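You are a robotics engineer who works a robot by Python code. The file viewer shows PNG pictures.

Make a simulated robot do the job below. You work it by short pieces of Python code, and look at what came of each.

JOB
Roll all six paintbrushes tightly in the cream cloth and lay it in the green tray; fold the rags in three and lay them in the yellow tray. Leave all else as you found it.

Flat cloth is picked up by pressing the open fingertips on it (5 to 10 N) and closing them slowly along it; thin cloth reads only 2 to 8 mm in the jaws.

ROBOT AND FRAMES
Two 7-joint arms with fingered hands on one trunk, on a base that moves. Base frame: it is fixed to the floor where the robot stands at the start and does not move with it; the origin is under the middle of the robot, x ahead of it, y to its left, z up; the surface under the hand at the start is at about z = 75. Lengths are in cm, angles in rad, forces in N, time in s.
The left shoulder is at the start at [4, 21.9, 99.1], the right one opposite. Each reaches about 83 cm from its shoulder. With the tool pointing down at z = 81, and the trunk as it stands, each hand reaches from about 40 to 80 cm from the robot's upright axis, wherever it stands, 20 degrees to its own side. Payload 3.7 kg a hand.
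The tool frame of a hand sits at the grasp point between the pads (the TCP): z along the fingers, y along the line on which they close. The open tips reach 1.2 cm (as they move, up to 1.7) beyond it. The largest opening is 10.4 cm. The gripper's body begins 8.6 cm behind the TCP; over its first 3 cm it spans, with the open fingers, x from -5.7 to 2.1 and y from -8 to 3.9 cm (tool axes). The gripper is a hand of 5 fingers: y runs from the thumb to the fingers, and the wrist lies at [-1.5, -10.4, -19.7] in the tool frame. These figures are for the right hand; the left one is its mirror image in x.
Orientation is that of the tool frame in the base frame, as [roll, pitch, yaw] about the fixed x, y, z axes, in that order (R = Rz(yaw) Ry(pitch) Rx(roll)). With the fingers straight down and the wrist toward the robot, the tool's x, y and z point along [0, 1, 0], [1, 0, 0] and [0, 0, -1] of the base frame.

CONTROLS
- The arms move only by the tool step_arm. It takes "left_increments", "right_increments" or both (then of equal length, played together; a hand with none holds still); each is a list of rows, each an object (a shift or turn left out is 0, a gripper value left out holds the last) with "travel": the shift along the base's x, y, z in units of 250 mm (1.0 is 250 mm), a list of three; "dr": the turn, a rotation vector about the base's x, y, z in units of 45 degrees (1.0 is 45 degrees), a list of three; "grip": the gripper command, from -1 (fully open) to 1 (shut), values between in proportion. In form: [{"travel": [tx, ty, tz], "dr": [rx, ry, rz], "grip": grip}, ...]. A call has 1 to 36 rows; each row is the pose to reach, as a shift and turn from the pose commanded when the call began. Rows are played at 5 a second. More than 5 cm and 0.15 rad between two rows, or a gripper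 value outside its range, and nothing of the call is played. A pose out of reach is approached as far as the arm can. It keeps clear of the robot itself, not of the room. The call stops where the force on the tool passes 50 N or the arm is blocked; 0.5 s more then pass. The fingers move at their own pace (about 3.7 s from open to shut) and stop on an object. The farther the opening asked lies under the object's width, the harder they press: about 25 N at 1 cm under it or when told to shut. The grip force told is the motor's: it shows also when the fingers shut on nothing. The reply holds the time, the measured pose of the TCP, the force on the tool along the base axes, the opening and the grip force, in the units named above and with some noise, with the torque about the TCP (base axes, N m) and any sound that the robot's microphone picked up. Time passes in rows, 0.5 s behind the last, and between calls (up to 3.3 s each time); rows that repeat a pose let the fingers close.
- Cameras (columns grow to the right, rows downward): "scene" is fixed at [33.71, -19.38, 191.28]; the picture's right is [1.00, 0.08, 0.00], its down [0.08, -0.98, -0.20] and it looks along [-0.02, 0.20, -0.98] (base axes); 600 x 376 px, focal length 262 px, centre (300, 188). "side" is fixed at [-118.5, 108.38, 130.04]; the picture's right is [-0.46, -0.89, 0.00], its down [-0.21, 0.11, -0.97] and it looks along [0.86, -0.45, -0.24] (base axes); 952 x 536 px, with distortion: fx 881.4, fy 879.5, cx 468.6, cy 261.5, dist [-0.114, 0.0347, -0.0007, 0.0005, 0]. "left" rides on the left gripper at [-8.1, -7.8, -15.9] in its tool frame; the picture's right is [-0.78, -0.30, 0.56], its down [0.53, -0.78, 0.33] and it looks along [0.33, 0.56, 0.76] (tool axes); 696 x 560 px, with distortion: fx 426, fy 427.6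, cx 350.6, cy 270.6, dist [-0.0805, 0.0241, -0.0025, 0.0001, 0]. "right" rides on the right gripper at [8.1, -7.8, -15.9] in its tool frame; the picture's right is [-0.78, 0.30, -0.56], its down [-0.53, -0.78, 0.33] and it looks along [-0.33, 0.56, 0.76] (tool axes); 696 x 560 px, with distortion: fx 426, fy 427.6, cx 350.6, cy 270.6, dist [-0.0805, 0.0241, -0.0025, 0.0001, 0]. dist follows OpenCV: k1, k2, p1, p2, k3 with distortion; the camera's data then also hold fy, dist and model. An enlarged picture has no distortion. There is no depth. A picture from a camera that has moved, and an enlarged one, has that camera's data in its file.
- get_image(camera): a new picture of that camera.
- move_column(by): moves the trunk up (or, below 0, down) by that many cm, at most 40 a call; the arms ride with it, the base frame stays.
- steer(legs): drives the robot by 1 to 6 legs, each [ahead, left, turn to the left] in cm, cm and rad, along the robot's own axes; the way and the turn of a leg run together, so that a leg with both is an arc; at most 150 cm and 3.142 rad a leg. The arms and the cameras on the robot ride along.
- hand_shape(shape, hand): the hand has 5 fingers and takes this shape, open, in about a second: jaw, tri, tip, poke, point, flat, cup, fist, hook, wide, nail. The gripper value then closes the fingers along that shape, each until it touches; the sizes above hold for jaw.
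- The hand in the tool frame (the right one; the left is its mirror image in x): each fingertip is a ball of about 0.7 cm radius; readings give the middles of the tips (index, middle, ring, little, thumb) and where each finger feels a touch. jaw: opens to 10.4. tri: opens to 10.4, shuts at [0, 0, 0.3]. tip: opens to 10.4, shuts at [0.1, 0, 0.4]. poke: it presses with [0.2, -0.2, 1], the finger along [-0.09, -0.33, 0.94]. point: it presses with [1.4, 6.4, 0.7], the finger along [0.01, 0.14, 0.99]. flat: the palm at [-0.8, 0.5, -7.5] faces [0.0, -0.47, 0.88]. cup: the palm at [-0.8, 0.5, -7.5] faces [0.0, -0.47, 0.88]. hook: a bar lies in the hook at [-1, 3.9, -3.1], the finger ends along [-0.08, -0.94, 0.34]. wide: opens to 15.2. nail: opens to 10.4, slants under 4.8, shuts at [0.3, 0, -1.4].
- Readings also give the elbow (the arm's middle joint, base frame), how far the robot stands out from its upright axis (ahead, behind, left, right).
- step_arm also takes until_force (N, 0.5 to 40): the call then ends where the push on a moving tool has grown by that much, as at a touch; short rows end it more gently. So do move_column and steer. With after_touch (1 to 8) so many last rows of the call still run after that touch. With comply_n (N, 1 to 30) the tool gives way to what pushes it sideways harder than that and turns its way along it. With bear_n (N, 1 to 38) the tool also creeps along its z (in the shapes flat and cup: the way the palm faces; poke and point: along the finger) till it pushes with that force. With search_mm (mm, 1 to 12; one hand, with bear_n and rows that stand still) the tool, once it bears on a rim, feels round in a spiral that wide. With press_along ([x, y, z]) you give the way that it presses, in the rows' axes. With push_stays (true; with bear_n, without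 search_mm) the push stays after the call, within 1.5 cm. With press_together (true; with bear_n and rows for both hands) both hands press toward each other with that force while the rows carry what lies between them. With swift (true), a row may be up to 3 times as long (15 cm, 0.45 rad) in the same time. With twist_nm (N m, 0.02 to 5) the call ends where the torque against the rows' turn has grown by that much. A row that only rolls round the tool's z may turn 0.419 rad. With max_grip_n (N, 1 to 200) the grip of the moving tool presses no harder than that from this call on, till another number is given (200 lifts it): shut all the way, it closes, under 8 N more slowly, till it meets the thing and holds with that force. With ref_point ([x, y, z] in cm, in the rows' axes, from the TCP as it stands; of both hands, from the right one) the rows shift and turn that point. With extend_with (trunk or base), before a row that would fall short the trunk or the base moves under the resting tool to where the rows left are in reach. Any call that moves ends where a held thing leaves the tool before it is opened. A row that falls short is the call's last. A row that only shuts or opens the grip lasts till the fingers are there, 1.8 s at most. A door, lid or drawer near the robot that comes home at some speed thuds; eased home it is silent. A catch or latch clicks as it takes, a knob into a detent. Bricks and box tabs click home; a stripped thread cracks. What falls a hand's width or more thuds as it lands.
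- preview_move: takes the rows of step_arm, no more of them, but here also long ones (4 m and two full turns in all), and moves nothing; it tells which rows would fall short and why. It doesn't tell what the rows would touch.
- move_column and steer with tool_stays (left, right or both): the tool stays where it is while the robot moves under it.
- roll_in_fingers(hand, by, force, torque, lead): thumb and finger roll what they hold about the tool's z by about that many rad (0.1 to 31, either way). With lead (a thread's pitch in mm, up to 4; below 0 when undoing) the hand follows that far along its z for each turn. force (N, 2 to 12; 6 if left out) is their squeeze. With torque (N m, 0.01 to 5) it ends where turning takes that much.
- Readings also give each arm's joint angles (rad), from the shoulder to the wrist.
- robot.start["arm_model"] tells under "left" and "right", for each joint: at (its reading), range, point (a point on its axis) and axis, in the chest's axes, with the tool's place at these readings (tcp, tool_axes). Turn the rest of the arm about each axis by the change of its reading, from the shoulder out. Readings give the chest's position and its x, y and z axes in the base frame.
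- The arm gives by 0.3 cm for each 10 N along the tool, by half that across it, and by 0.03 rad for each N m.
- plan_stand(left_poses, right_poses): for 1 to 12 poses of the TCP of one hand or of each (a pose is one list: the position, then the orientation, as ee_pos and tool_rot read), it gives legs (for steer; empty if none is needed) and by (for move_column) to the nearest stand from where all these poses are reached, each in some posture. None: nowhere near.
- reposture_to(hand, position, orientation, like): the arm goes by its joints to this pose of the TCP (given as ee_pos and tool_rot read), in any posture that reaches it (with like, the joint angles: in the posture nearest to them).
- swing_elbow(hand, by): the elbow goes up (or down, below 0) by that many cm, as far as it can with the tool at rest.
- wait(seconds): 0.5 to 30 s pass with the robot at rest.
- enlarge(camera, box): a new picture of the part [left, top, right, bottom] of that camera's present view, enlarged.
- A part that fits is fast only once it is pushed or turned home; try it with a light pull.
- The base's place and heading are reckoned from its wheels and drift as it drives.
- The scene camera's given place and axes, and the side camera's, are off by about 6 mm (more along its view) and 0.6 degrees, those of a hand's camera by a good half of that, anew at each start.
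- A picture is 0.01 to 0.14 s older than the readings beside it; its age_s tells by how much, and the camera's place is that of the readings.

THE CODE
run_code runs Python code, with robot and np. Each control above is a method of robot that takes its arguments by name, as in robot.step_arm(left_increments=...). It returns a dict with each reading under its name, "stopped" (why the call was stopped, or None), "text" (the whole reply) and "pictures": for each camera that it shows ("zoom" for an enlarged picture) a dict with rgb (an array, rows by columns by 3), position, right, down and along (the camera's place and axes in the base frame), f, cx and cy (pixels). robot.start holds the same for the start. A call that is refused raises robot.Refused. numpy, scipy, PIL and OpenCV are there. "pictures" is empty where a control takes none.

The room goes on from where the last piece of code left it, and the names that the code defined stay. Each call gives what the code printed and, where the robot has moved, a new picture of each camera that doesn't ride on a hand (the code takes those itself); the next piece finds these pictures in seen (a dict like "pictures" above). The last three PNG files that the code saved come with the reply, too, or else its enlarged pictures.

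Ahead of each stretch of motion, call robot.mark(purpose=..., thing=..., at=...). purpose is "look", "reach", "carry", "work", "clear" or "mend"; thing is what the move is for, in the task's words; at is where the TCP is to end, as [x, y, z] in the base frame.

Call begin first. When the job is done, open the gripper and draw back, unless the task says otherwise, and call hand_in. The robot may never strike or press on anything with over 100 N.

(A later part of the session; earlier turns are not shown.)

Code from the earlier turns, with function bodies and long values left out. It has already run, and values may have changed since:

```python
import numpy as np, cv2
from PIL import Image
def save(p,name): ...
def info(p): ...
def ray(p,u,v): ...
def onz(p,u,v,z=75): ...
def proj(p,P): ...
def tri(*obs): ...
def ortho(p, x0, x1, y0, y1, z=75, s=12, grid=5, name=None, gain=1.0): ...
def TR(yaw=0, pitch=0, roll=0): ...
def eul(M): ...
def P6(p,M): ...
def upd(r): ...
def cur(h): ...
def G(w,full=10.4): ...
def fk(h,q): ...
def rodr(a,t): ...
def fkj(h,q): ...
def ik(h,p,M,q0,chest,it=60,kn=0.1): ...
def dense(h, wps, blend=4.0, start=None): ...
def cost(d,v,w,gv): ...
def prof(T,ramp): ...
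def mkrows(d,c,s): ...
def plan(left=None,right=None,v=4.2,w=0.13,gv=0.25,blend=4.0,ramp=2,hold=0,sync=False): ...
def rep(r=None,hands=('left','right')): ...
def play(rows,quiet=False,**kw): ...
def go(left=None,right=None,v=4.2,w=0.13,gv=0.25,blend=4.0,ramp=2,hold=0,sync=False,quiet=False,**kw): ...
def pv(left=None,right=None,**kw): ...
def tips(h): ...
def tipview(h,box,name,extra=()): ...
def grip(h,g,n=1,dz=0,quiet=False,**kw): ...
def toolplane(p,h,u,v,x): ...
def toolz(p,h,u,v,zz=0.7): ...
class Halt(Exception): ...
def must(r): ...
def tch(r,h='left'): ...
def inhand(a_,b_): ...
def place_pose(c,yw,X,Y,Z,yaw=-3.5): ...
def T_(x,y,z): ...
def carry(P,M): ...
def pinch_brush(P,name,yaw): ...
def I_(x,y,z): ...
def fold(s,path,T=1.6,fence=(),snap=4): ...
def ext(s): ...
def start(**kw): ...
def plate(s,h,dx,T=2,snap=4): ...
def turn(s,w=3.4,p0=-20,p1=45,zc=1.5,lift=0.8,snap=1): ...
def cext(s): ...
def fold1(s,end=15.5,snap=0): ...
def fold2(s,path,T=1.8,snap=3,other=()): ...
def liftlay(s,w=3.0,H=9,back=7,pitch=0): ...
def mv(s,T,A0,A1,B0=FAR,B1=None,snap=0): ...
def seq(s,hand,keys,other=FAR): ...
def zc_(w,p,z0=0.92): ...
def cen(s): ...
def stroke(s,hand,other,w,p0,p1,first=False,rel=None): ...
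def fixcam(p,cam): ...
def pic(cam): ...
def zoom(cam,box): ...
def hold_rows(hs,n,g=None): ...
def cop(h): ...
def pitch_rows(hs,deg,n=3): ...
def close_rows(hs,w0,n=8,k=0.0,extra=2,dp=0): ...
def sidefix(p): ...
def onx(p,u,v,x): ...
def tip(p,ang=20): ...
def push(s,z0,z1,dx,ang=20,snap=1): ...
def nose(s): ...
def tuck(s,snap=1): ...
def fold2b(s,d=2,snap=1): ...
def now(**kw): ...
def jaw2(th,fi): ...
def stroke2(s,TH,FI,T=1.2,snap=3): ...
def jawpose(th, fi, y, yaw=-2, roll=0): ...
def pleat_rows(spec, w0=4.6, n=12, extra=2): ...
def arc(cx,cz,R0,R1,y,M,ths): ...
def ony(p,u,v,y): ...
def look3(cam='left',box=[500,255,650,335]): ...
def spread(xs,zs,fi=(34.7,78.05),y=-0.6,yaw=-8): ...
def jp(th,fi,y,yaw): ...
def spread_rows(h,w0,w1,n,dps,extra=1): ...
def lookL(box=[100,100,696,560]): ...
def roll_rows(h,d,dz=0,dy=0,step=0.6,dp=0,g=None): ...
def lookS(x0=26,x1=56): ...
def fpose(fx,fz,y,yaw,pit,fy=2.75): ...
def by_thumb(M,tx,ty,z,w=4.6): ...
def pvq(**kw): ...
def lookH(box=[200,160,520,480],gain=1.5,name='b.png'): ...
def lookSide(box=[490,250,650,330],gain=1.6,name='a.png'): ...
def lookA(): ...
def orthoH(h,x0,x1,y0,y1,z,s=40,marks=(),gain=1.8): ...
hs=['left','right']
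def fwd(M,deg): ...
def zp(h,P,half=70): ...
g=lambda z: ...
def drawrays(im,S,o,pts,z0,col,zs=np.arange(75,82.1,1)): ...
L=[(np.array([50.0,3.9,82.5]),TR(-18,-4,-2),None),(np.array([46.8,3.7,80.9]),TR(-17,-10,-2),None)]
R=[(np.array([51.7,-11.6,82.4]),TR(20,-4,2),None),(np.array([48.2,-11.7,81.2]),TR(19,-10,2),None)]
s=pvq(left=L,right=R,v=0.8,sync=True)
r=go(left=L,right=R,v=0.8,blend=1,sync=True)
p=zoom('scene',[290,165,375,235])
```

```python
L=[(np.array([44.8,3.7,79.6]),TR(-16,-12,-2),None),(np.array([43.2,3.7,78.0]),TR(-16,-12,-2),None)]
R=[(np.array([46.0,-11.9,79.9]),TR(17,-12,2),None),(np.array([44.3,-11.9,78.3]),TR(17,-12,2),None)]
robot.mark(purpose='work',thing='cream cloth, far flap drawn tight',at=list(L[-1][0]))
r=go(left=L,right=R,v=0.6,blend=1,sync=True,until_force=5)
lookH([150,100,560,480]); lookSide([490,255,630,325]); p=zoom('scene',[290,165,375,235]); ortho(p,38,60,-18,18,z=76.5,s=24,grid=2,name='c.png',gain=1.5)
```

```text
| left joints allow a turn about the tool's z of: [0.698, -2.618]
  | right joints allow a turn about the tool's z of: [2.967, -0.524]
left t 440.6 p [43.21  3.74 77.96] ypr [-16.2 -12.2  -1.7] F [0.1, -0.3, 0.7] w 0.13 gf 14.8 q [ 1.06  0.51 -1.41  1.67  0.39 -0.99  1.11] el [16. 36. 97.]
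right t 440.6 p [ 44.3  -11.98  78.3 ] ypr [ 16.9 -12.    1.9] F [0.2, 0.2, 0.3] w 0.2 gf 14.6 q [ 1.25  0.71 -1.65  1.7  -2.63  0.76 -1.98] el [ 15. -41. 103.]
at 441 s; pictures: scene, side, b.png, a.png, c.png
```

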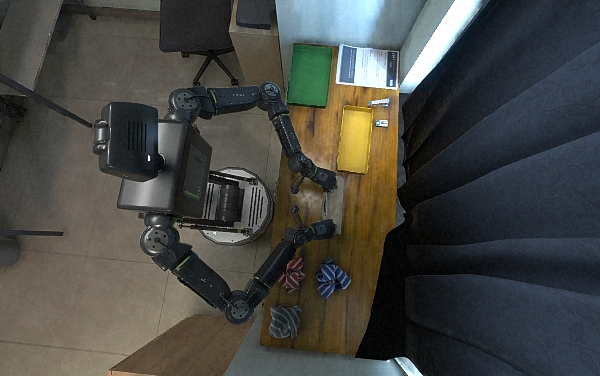

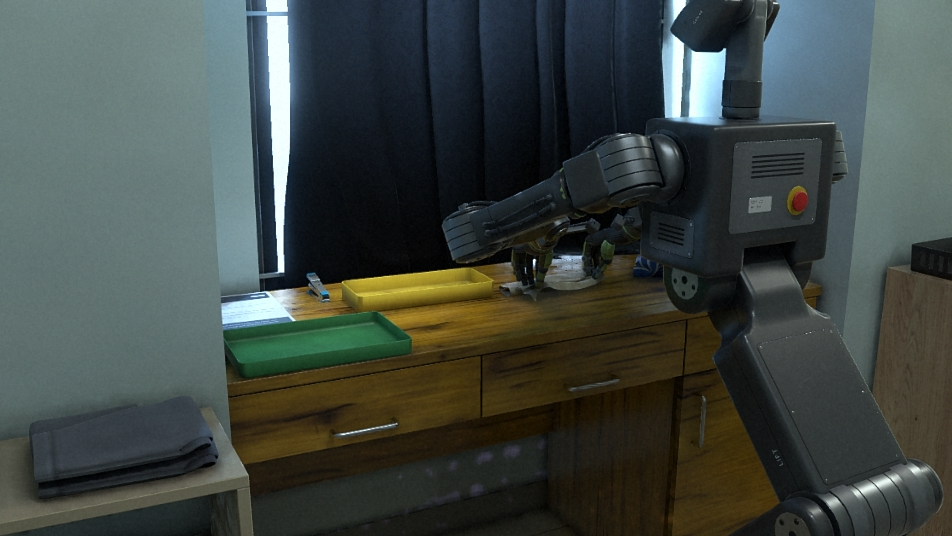

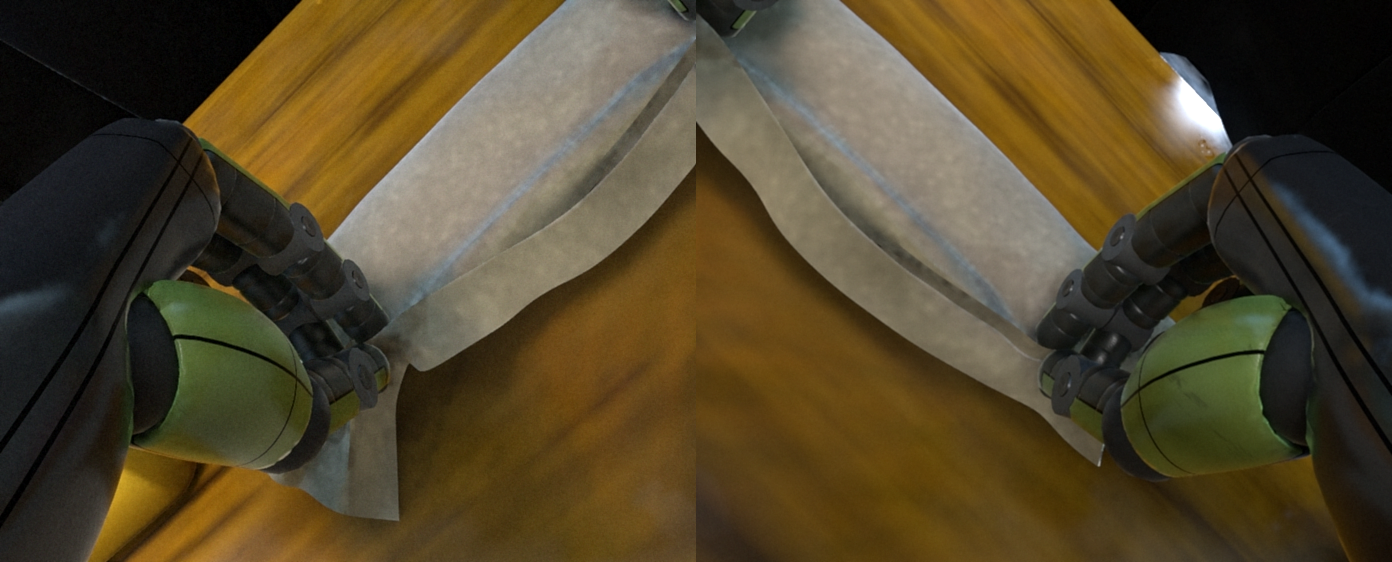

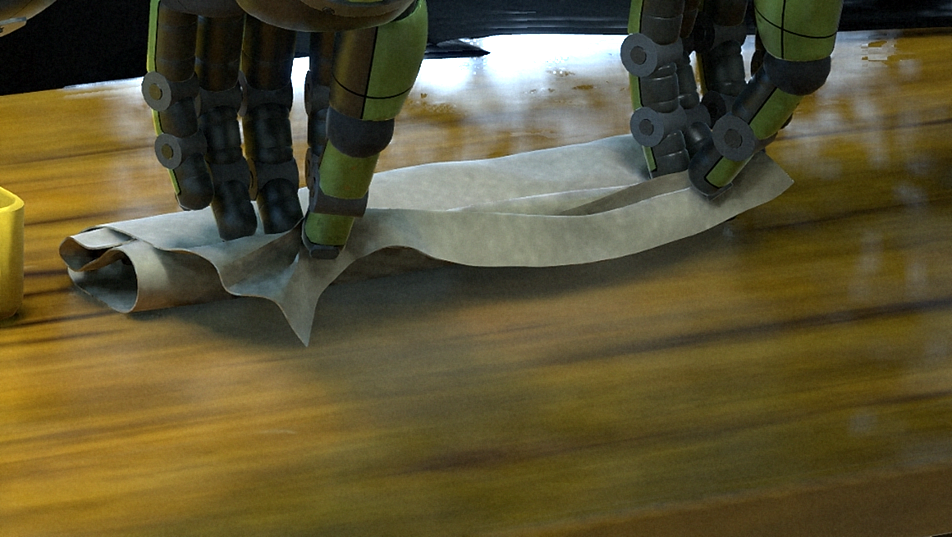

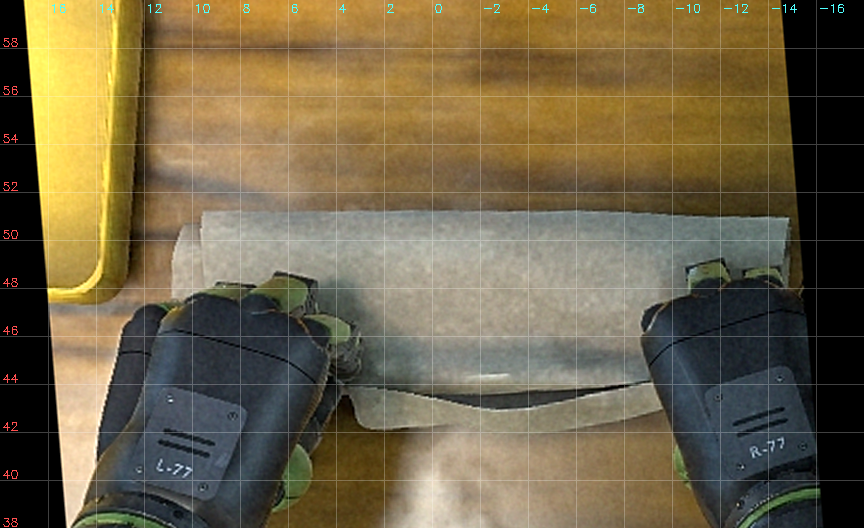

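```python
L=[(np.array([43.0,3.7,76.9]),TR(-15,-6,-2),None),(np.array([43.0,3.7,76.15]),TR(-15,-2,-2),None)]
R=[(np.array([44.0,-11.9,77.2]),TR(16,-6,2),None),(np.array([44.0,-11.9,76.45]),TR(16,-2,2),None)]
robot.mark(purpose='work',thing='cream cloth, far flap drawn tight',at=list(L[-1][0]))
r=go(left=L,right=R,v=0.5,blend=1,sync=True,until_force=7)
for h in hs: print(cop(h)); tch(r,h)
lookH([150,100,560,480]); lookSide([490,255,630,325]); p=zoom('scene',[290,165,375,235]); ortho(p,38,60,-18,18,z=76.5,s=24,grid=2,name='c.png',gain=1.5)
```

```text
| left joints allow a turn about the tool's z of: [1.745, -1.92]
  | right joints allow a turn about the tool's z of: [2.269, -0.349]
left t 442.4 p [43.05  3.71 76.23] ypr [-14.9  -2.3  -2. ] F [-0.2, -0.3, 0.7] w 0.13 gf 15.3 q [ 1.1   0.44 -1.41  1.55  0.61 -1.05  1.  ] el [17. 34. 98.]
right t 442.4 p [ 44.01 -11.89  76.53] ypr [16.1 -2.2  2.2] F [-0.2, 0.1, 1.5] w 0.2 gf 14.6 q [ 1.32  0.64 -1.7   1.58 -2.35  0.8  -2.13] el [ 16. -39. 104.]
(array([ 1.45, 22.58]), array([-0.4, -0.1,  0.2]))
  tips [[-0.65, 0.83, 0.4], [1.07, 0.57, 0.28], [2.85, 0.21, -0.02], [4.27, 0.31, -1.19], [-0.12, -0.47, 0.18]] touch None
(array([ 1.61, -0.23]), array([ 0. , -0.2,  1.5]))
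  tips [[0.46, 0.89, 0.46], [-1.07, 0.49, 0.26], [-2.77, 0.2, -0.08], [-4.29, 0.39, -1.13], [0.03, -0.23, 0.08]] touch None
at 443 s; pictures: scene, side, b.png, a.png, c.png
```

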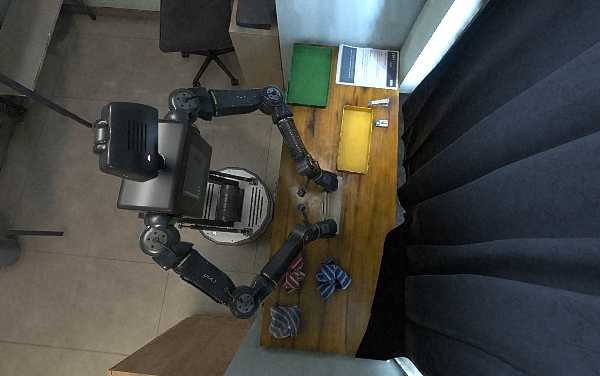

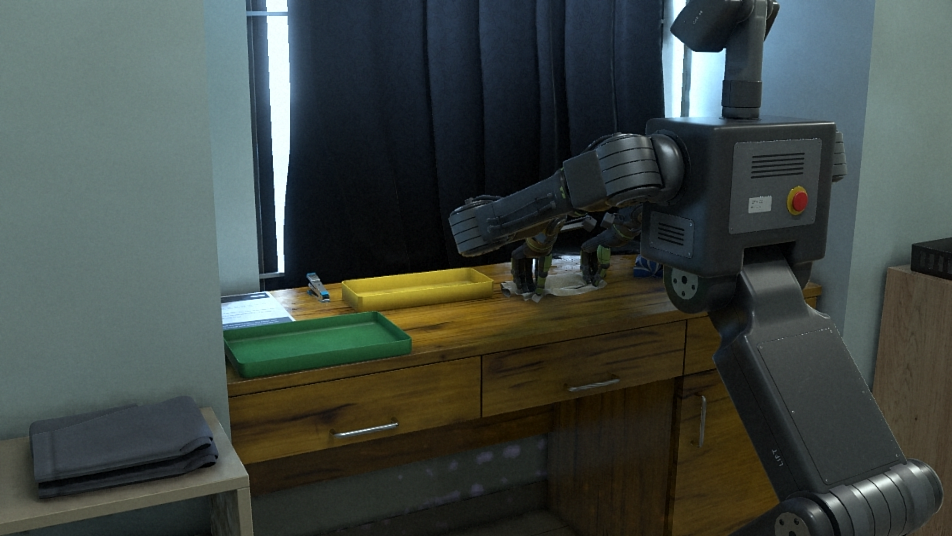

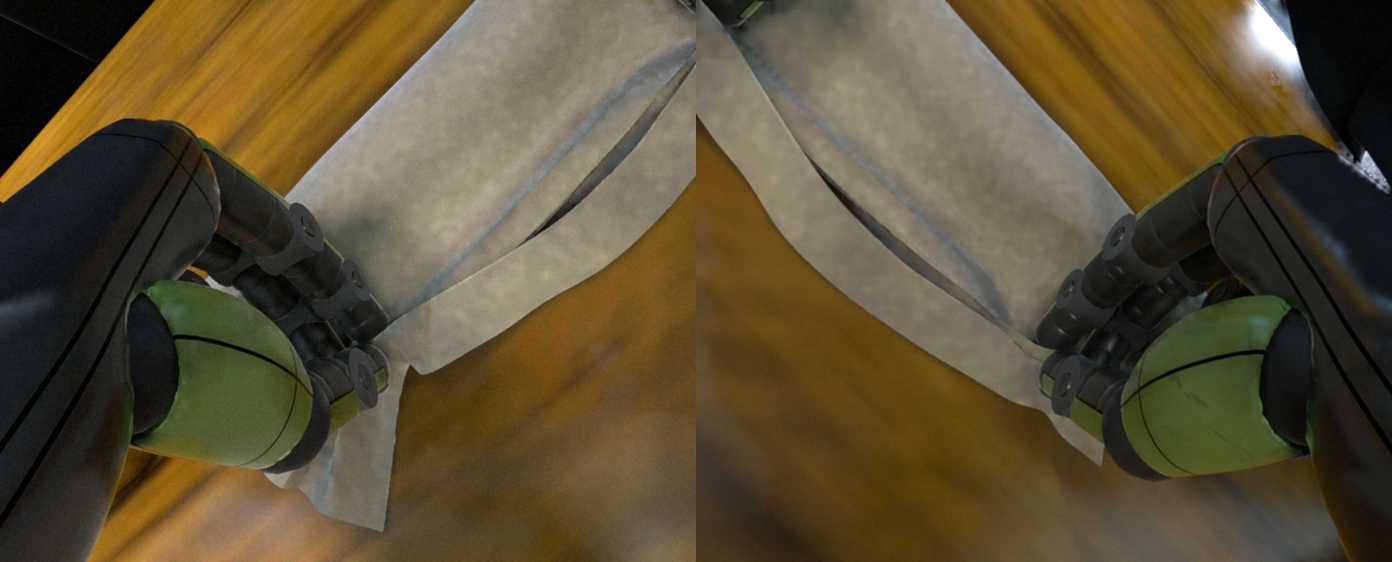

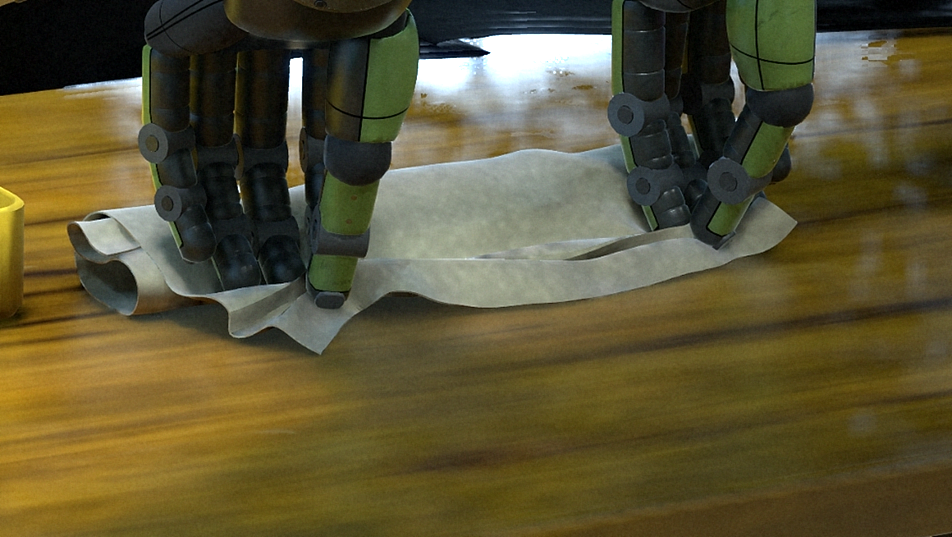

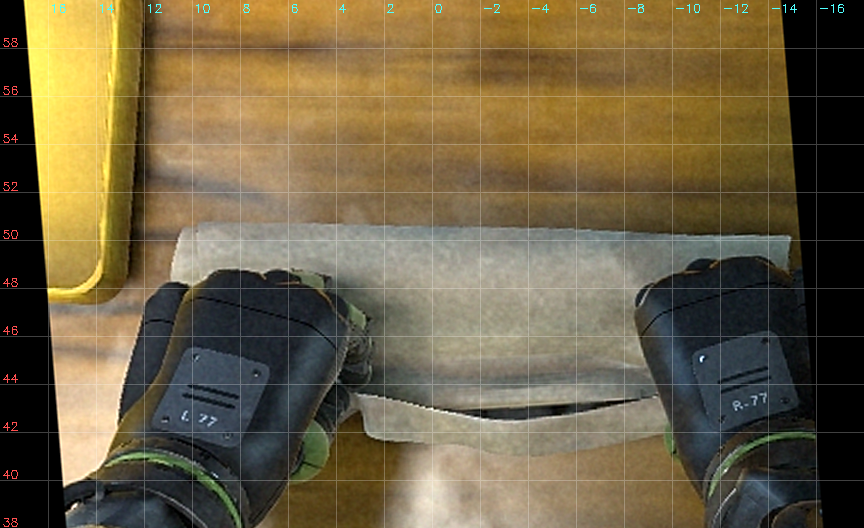

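```python
r=play(hold_rows(hs,4),bear_n=6,quiet=True)
rows={}
for h in hs: rows.update(spread_rows(h,0.2,3.8,12,[0,0,0.5,1.0]))
robot.mark(purpose='work',thing='cream cloth, tail spread flat',at=[41.3,4.2,76.0])
r=play(rows,bear_n=6)
for h in hs: print(cop(h)); tch(r,h)
lookH([150,100,560,480]); lookSide([490,255,630,325]); p=zoom('scene',[285,165,375,235]); ortho(p,34,56,-18,18,z=76.0,s=24,grid=2,name='c.png',gain=1.5)
```

```text
| left joints allow a turn about the tool's z of: [1.92, -2.094]
  | right joints allow a turn about the tool's z of: [2.443, -0.349]
left t 450.9 p [41.28  4.08 75.96] ypr [-14.9  -1.1  -2.1] F [-1.0, -0.8, 5.4] w 3.94 gf 6.4 q [ 1.08  0.47 -1.41  1.61  0.61 -1.08  1.01] el [17. 34. 98.]
right t 450.9 p [ 42.4  -12.24  76.4 ] ypr [16.2 -1.1  2.2] F [1.4, 1.5, 4.9] w 3.89 gf 0.1 q [ 1.31  0.67 -1.7   1.64 -2.36  0.83 -2.12] el [ 16. -40. 104.]
(array([ 0.91, -1.86]), array([-1.2, -0.6,  4.9]))
  tips [[-0.63, 2.6, 0.49], [1.03, 2.56, 0.4], [2.79, 2.4, -0.08], [4.34, 2.49, -1.21], [-0.05, -2.95, 0.26]] touch None
(array([ 1.46, -3.78]), array([1.6, 1.2, 4.9]))
  tips [[0.65, 2.63, 0.41], [-1.1, 2.59, 0.38], [-2.89, 2.64, 0.01], [-4.25, 2.87, -1.19], [0.08, -2.84, 0.32]] touch None
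at 451 s; pictures: scene, side, b.png, a.png, c.png
```

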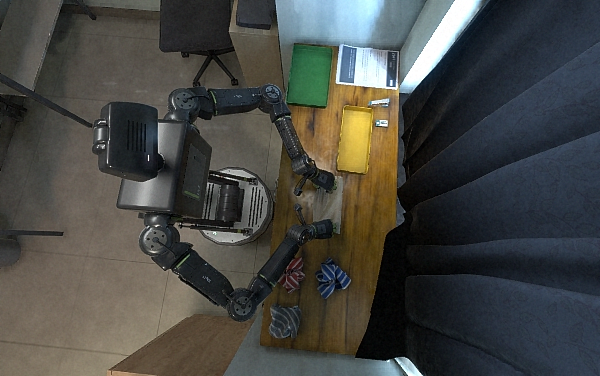

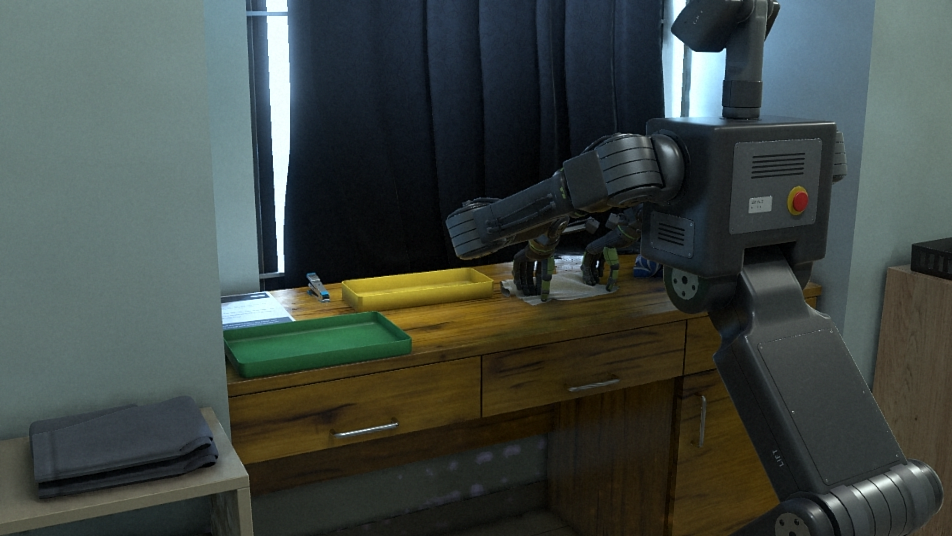

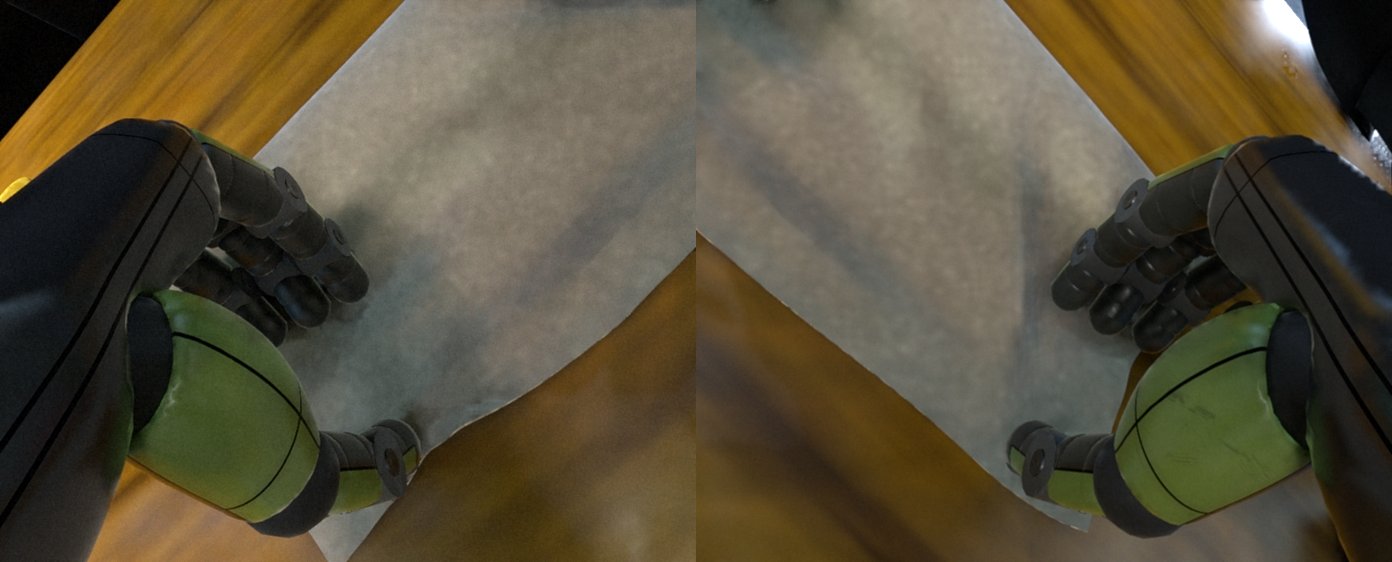

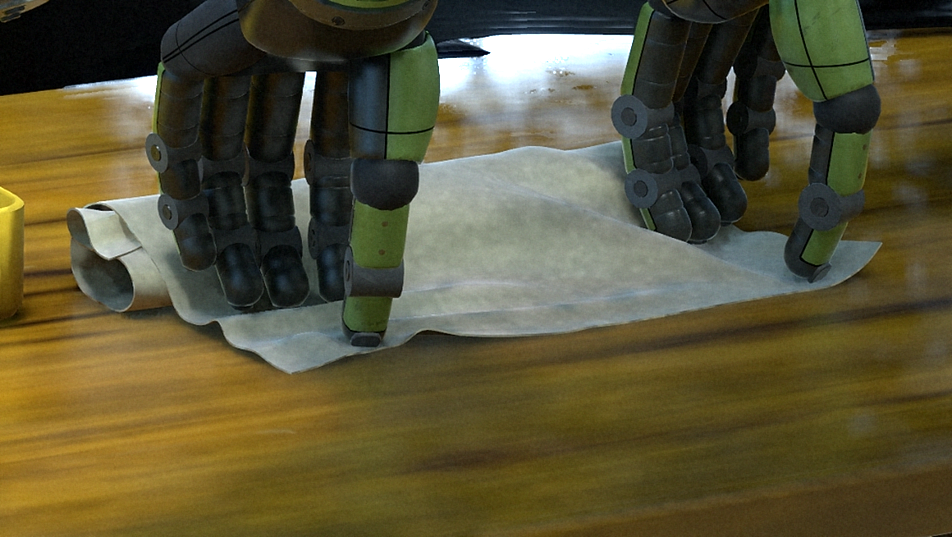

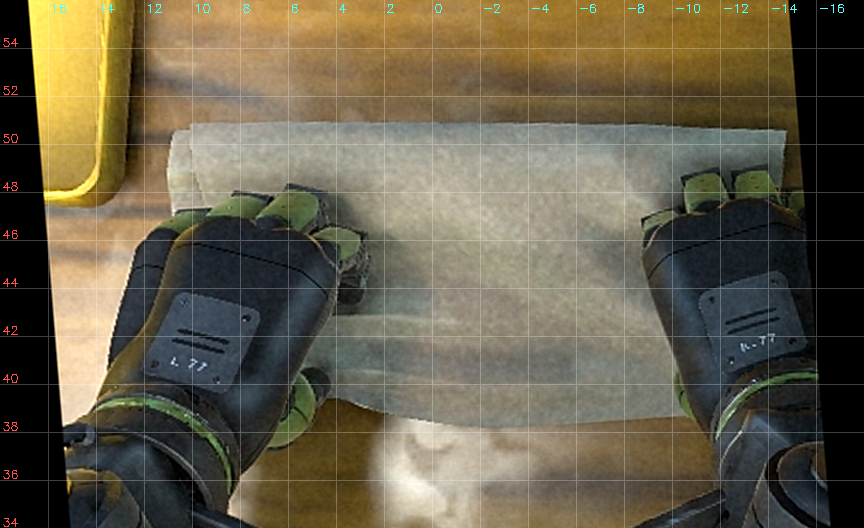

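```python
pL,ML=cur('left'); pR,MR=cur('right')
L=[(pL+[-0.2,0,2.0],ML,None),(pL+[0.8,-0.5,5.0],TR(-12,-1,-1),G(4.5)),(np.array([47.3,-3.6,81.5]),TR(-1,0,0),G(6.0))]
R=[(pR+[-0.2,0,2.0],MR,None),(pR+[-0.3,-3.5,6.0],TR(15,0,1),None),(np.array([41.0,-27.0,90.0]),TR(12,0,0),G(4.5))]
s=pvq(left=L,right=R,v=2.5,sync=True); print(s)
robot.mark(purpose='reach',thing='rolled cream cloth',at=[47.3,-3.6,76.1])
if 'every row' in s: r=go(left=L,right=R,v=2.5,blend=1.5,sync=True)
lookA(); lookSide([490,255,630,325]); print(tips('left').round(2))
```

```text
11 rows: every row is in reach
  | left joints allow a turn about the tool's z of: [1.571, -1.047]
  | right joints allow a turn about the tool's z of: [5.76, -0.175]
left t 454.7 p [47.35 -3.63 81.16] ypr [-1.1 -0.   0.1] F [-0.1, -0.1, 0.6] w 5.87 gf 0.0 q [ 1.23  0.1  -1.37  1.2   0.62 -1.28  1.13] el [ 21.  23. 101.]
right t 454.7 p [ 40.93 -27.15  89.58] ypr [12.1 -0.2  0. ] F [0.2, 0.2, 0.4] w 4.34 gf 0.1 q [ 1.57  1.07 -1.62  1.81 -1.97  0.97 -2.48] el [  8. -49. 111.]
[[51.05 -4.27 80.75]
 [51.08 -2.52 80.78]
 [51.09 -0.89 81.14]
 [51.32  0.61 82.4 ]
 [43.5  -3.53 80.88]]
at 455 s; pictures: scene, side, b.png, c.png, a.png
```

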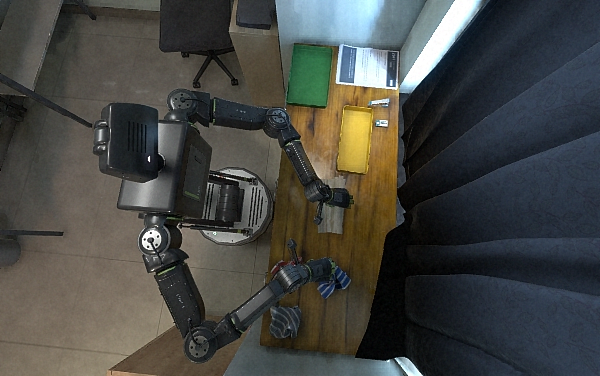

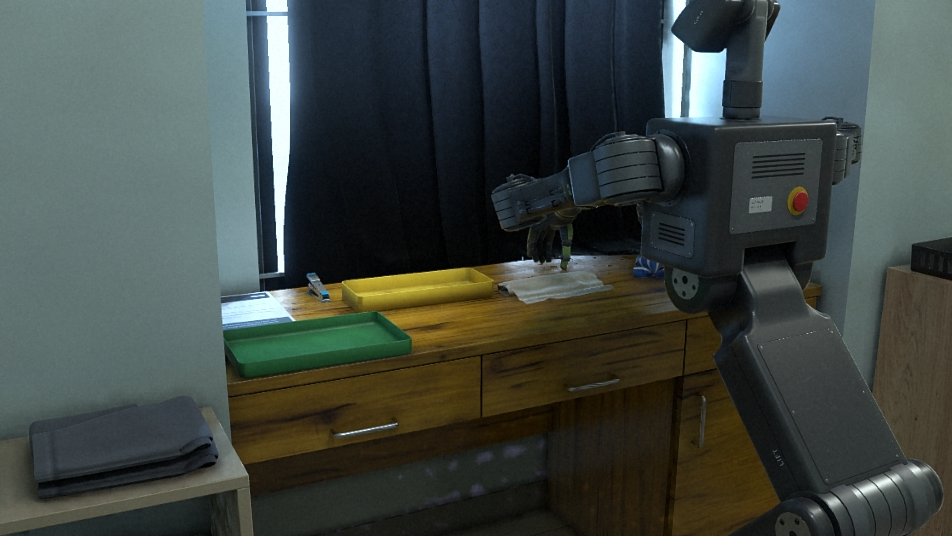

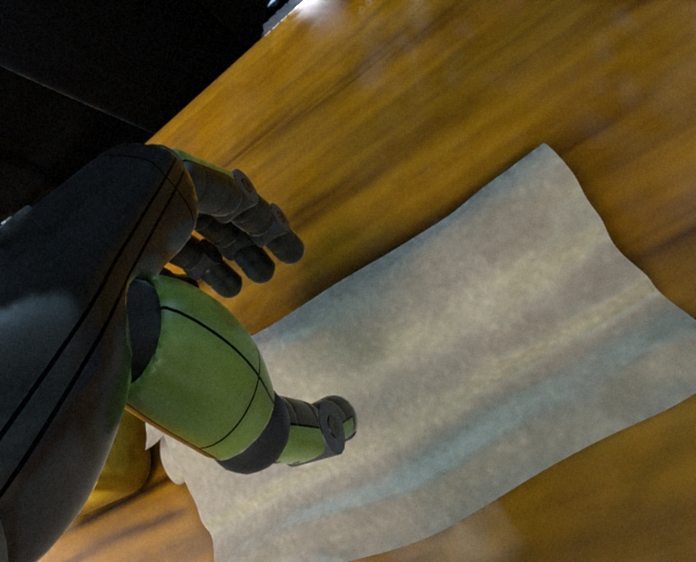

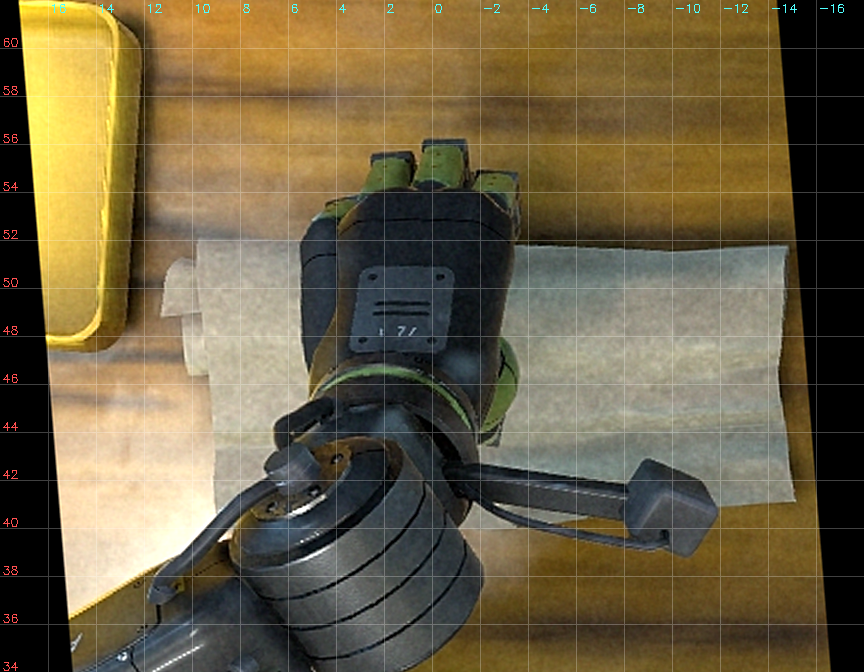

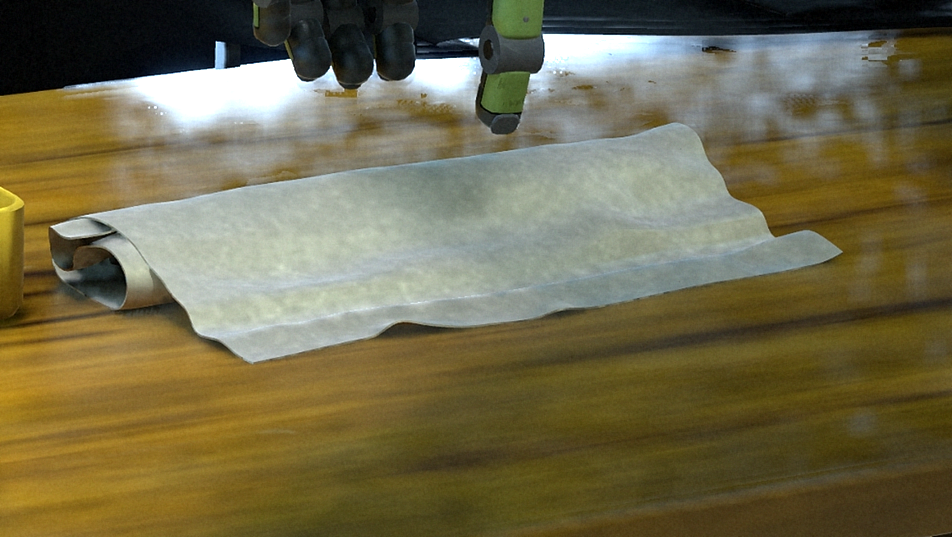

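```python
ML=TR(0,0,0)
L=[(np.array([48.3,-3.6,79.6]),ML,G(6.3))]
r=go(left=L,v=1.2)
a=orthoH('left',37,55,-16,4,75.0,s=36,marks=tips('left')); b=orthoH('left',37,55,-16,4,77.3,s=36,marks=tips('left'))
Image.fromarray(np.hstack([a,b])).save('c.png'); lookSide([490,255,630,325])
```

```text
| left joints allow a turn about the tool's z of: [1.396, -0.873]
left t 455.8 p [48.27 -3.54 79.57] ypr [ 0.1  0.1 -0.2] F [-0.1, -0.1, 0.4] w 6.14 gf 0.1 q [ 1.22  0.07 -1.38  1.12  0.61 -1.24  1.12] el [ 21.  22. 100.]
at 456 s; pictures: scene, side, c.png, a.png
```

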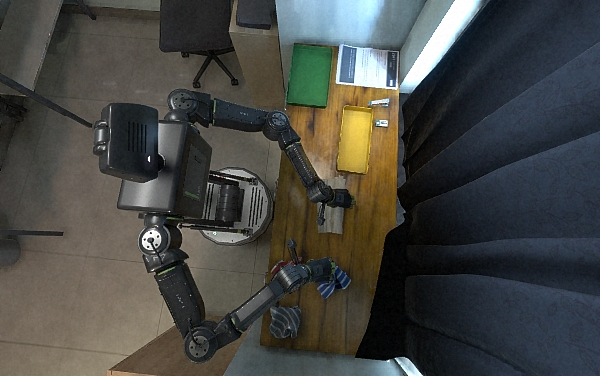

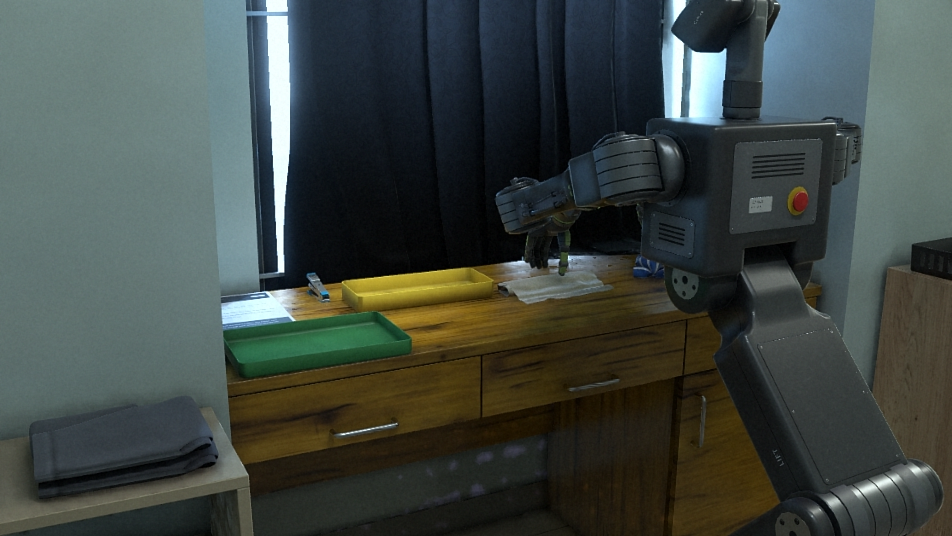

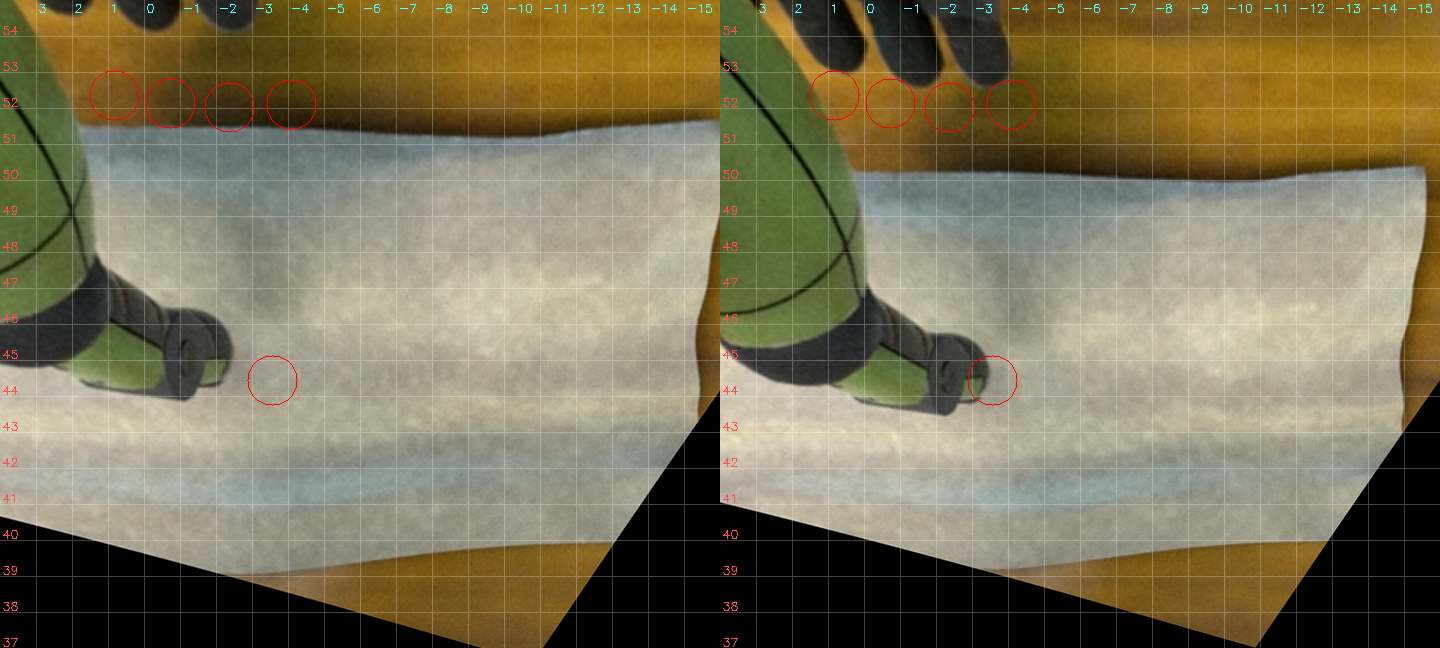

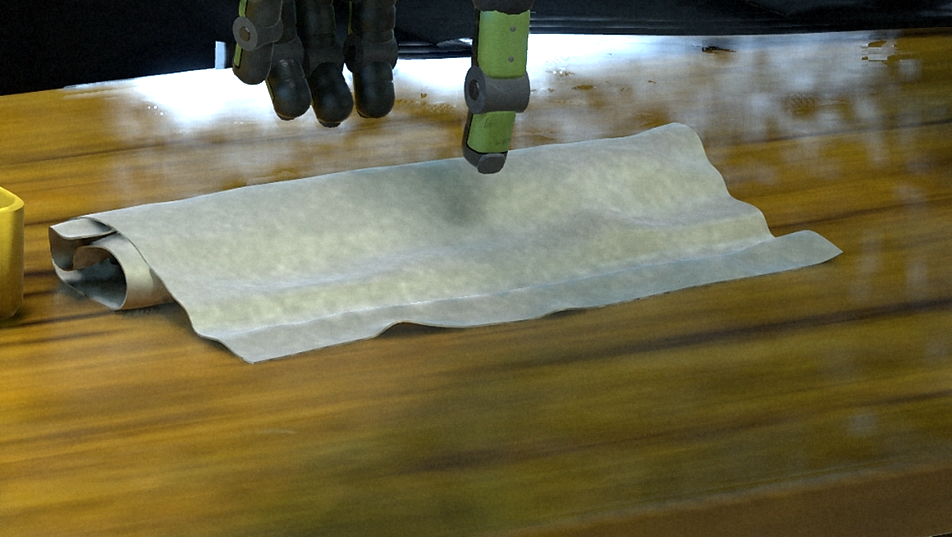

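```python
L=[(np.array([48.1,-3.6,76.15]),TR(0,0,0),G(6.2))]
r=go(left=L,v=0.9,until_force=4); tch(r); print(cop('left'))
p,M=cur('left')
robot.mark(purpose='work',thing='rolled cream cloth, squeezed tight',at=[46.7,-3.6,76.1])
L=[(np.array([p[0]-1.4,-3.6,76.12]),TR(0,0,0),G(3.4))]
r=go(left=L,v=0.3,gv=0.05,hold=2,max_grip_n=7); tch(r); print(cop('left'))
lookA(); lookSide([490,255,630,325])
```

```text
| left joints allow a turn about the tool's z of: [1.396, -0.873]
left t 457.8 p [48.17 -3.59 76.15] ypr [0.1 0.2 0.3] F [0.1, -0.3, 0.3] w 6.14 gf 0.1 q [ 1.16  0.05 -1.4   1.06  0.56 -1.18  1.13] el [20. 21. 99.]
  tips [[-0.57, 3.82, 0.39], [1.16, 3.75, 0.38], [2.79, 3.75, -0.02], [4.35, 4.09, -1.17], [0.09, -3.88, 0.3]] touch None
(array([ -0.5 , -20.55]), array([-0.1, -0.1, -0.2]))
  | left joints allow a turn about the tool's z of: [1.396, -0.873]
left t 461.4 p [46.83 -3.6  76.33] ypr [ 0.1 -0.5 -0. ] F [1.3, -0.1, 4.1] w 4.14 gf 6.9 q [ 1.15  0.08 -1.4   1.16  0.53 -1.22  1.18] el [20. 23. 98.]
  tips [[-0.62, 2.94, 0.4], [1.11, 3.04, 0.49], [2.72, 2.65, 0.13], [4.36, 2.6, -1.14], [-0.17, -2.69, 0.28]] touch None
(array([0.24, 2.44]), array([1.1, 0.1, 3.6]))
at 461 s; pictures: scene, side, b.png, c.png, a.png
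```

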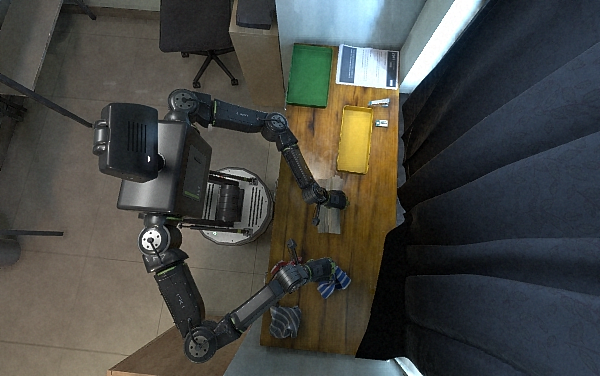

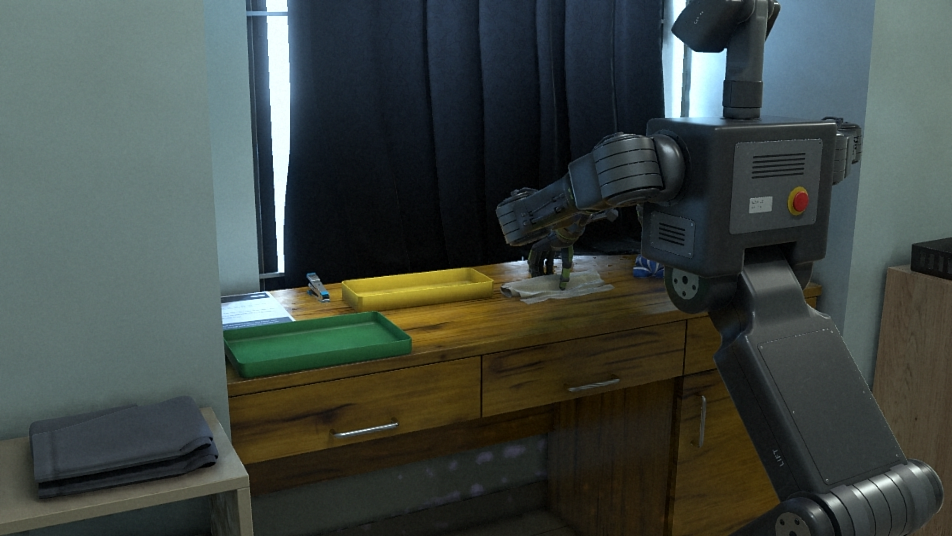

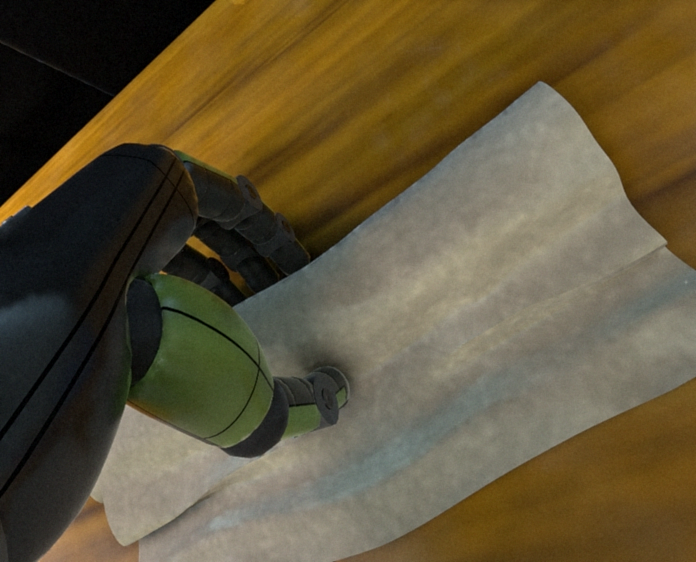

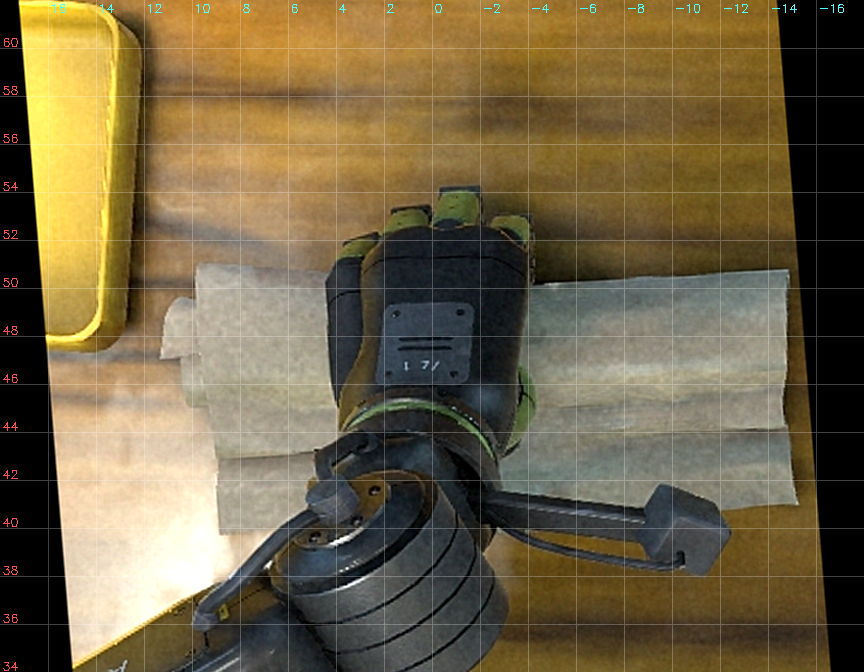

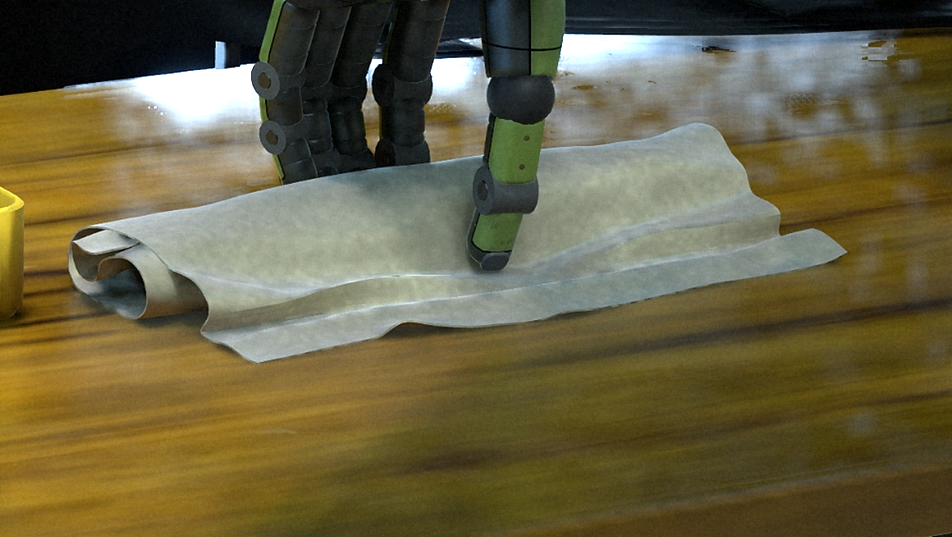

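```python
r=play(hold_rows(['left'],6),bear_n=7,max_grip_n=7); tch(r); print(cop('left'))
lookSide([490,255,630,325])
```

```text
| left joints allow a turn about the tool's z of: [1.396, -0.873]
left t 462.9 p [46.82 -3.64 76.35] ypr [ 0.1 -0.6 -0.1] F [0.9, -0.5, 7.9] w 4.07 gf 5.1 q [ 1.14  0.08 -1.4   1.16  0.53 -1.22  1.18] el [20. 22. 98.]
  tips [[-0.62, 2.94, 0.4], [1.11, 3.04, 0.49], [2.79, 2.54, 0.08], [4.36, 2.6, -1.14], [-0.02, -2.53, 0.28]] touch None
(array([0.18, 1.65]), array([ 0.7, -0.3,  7.4]))
at 463 s; pictures: scene, side, a.png
```

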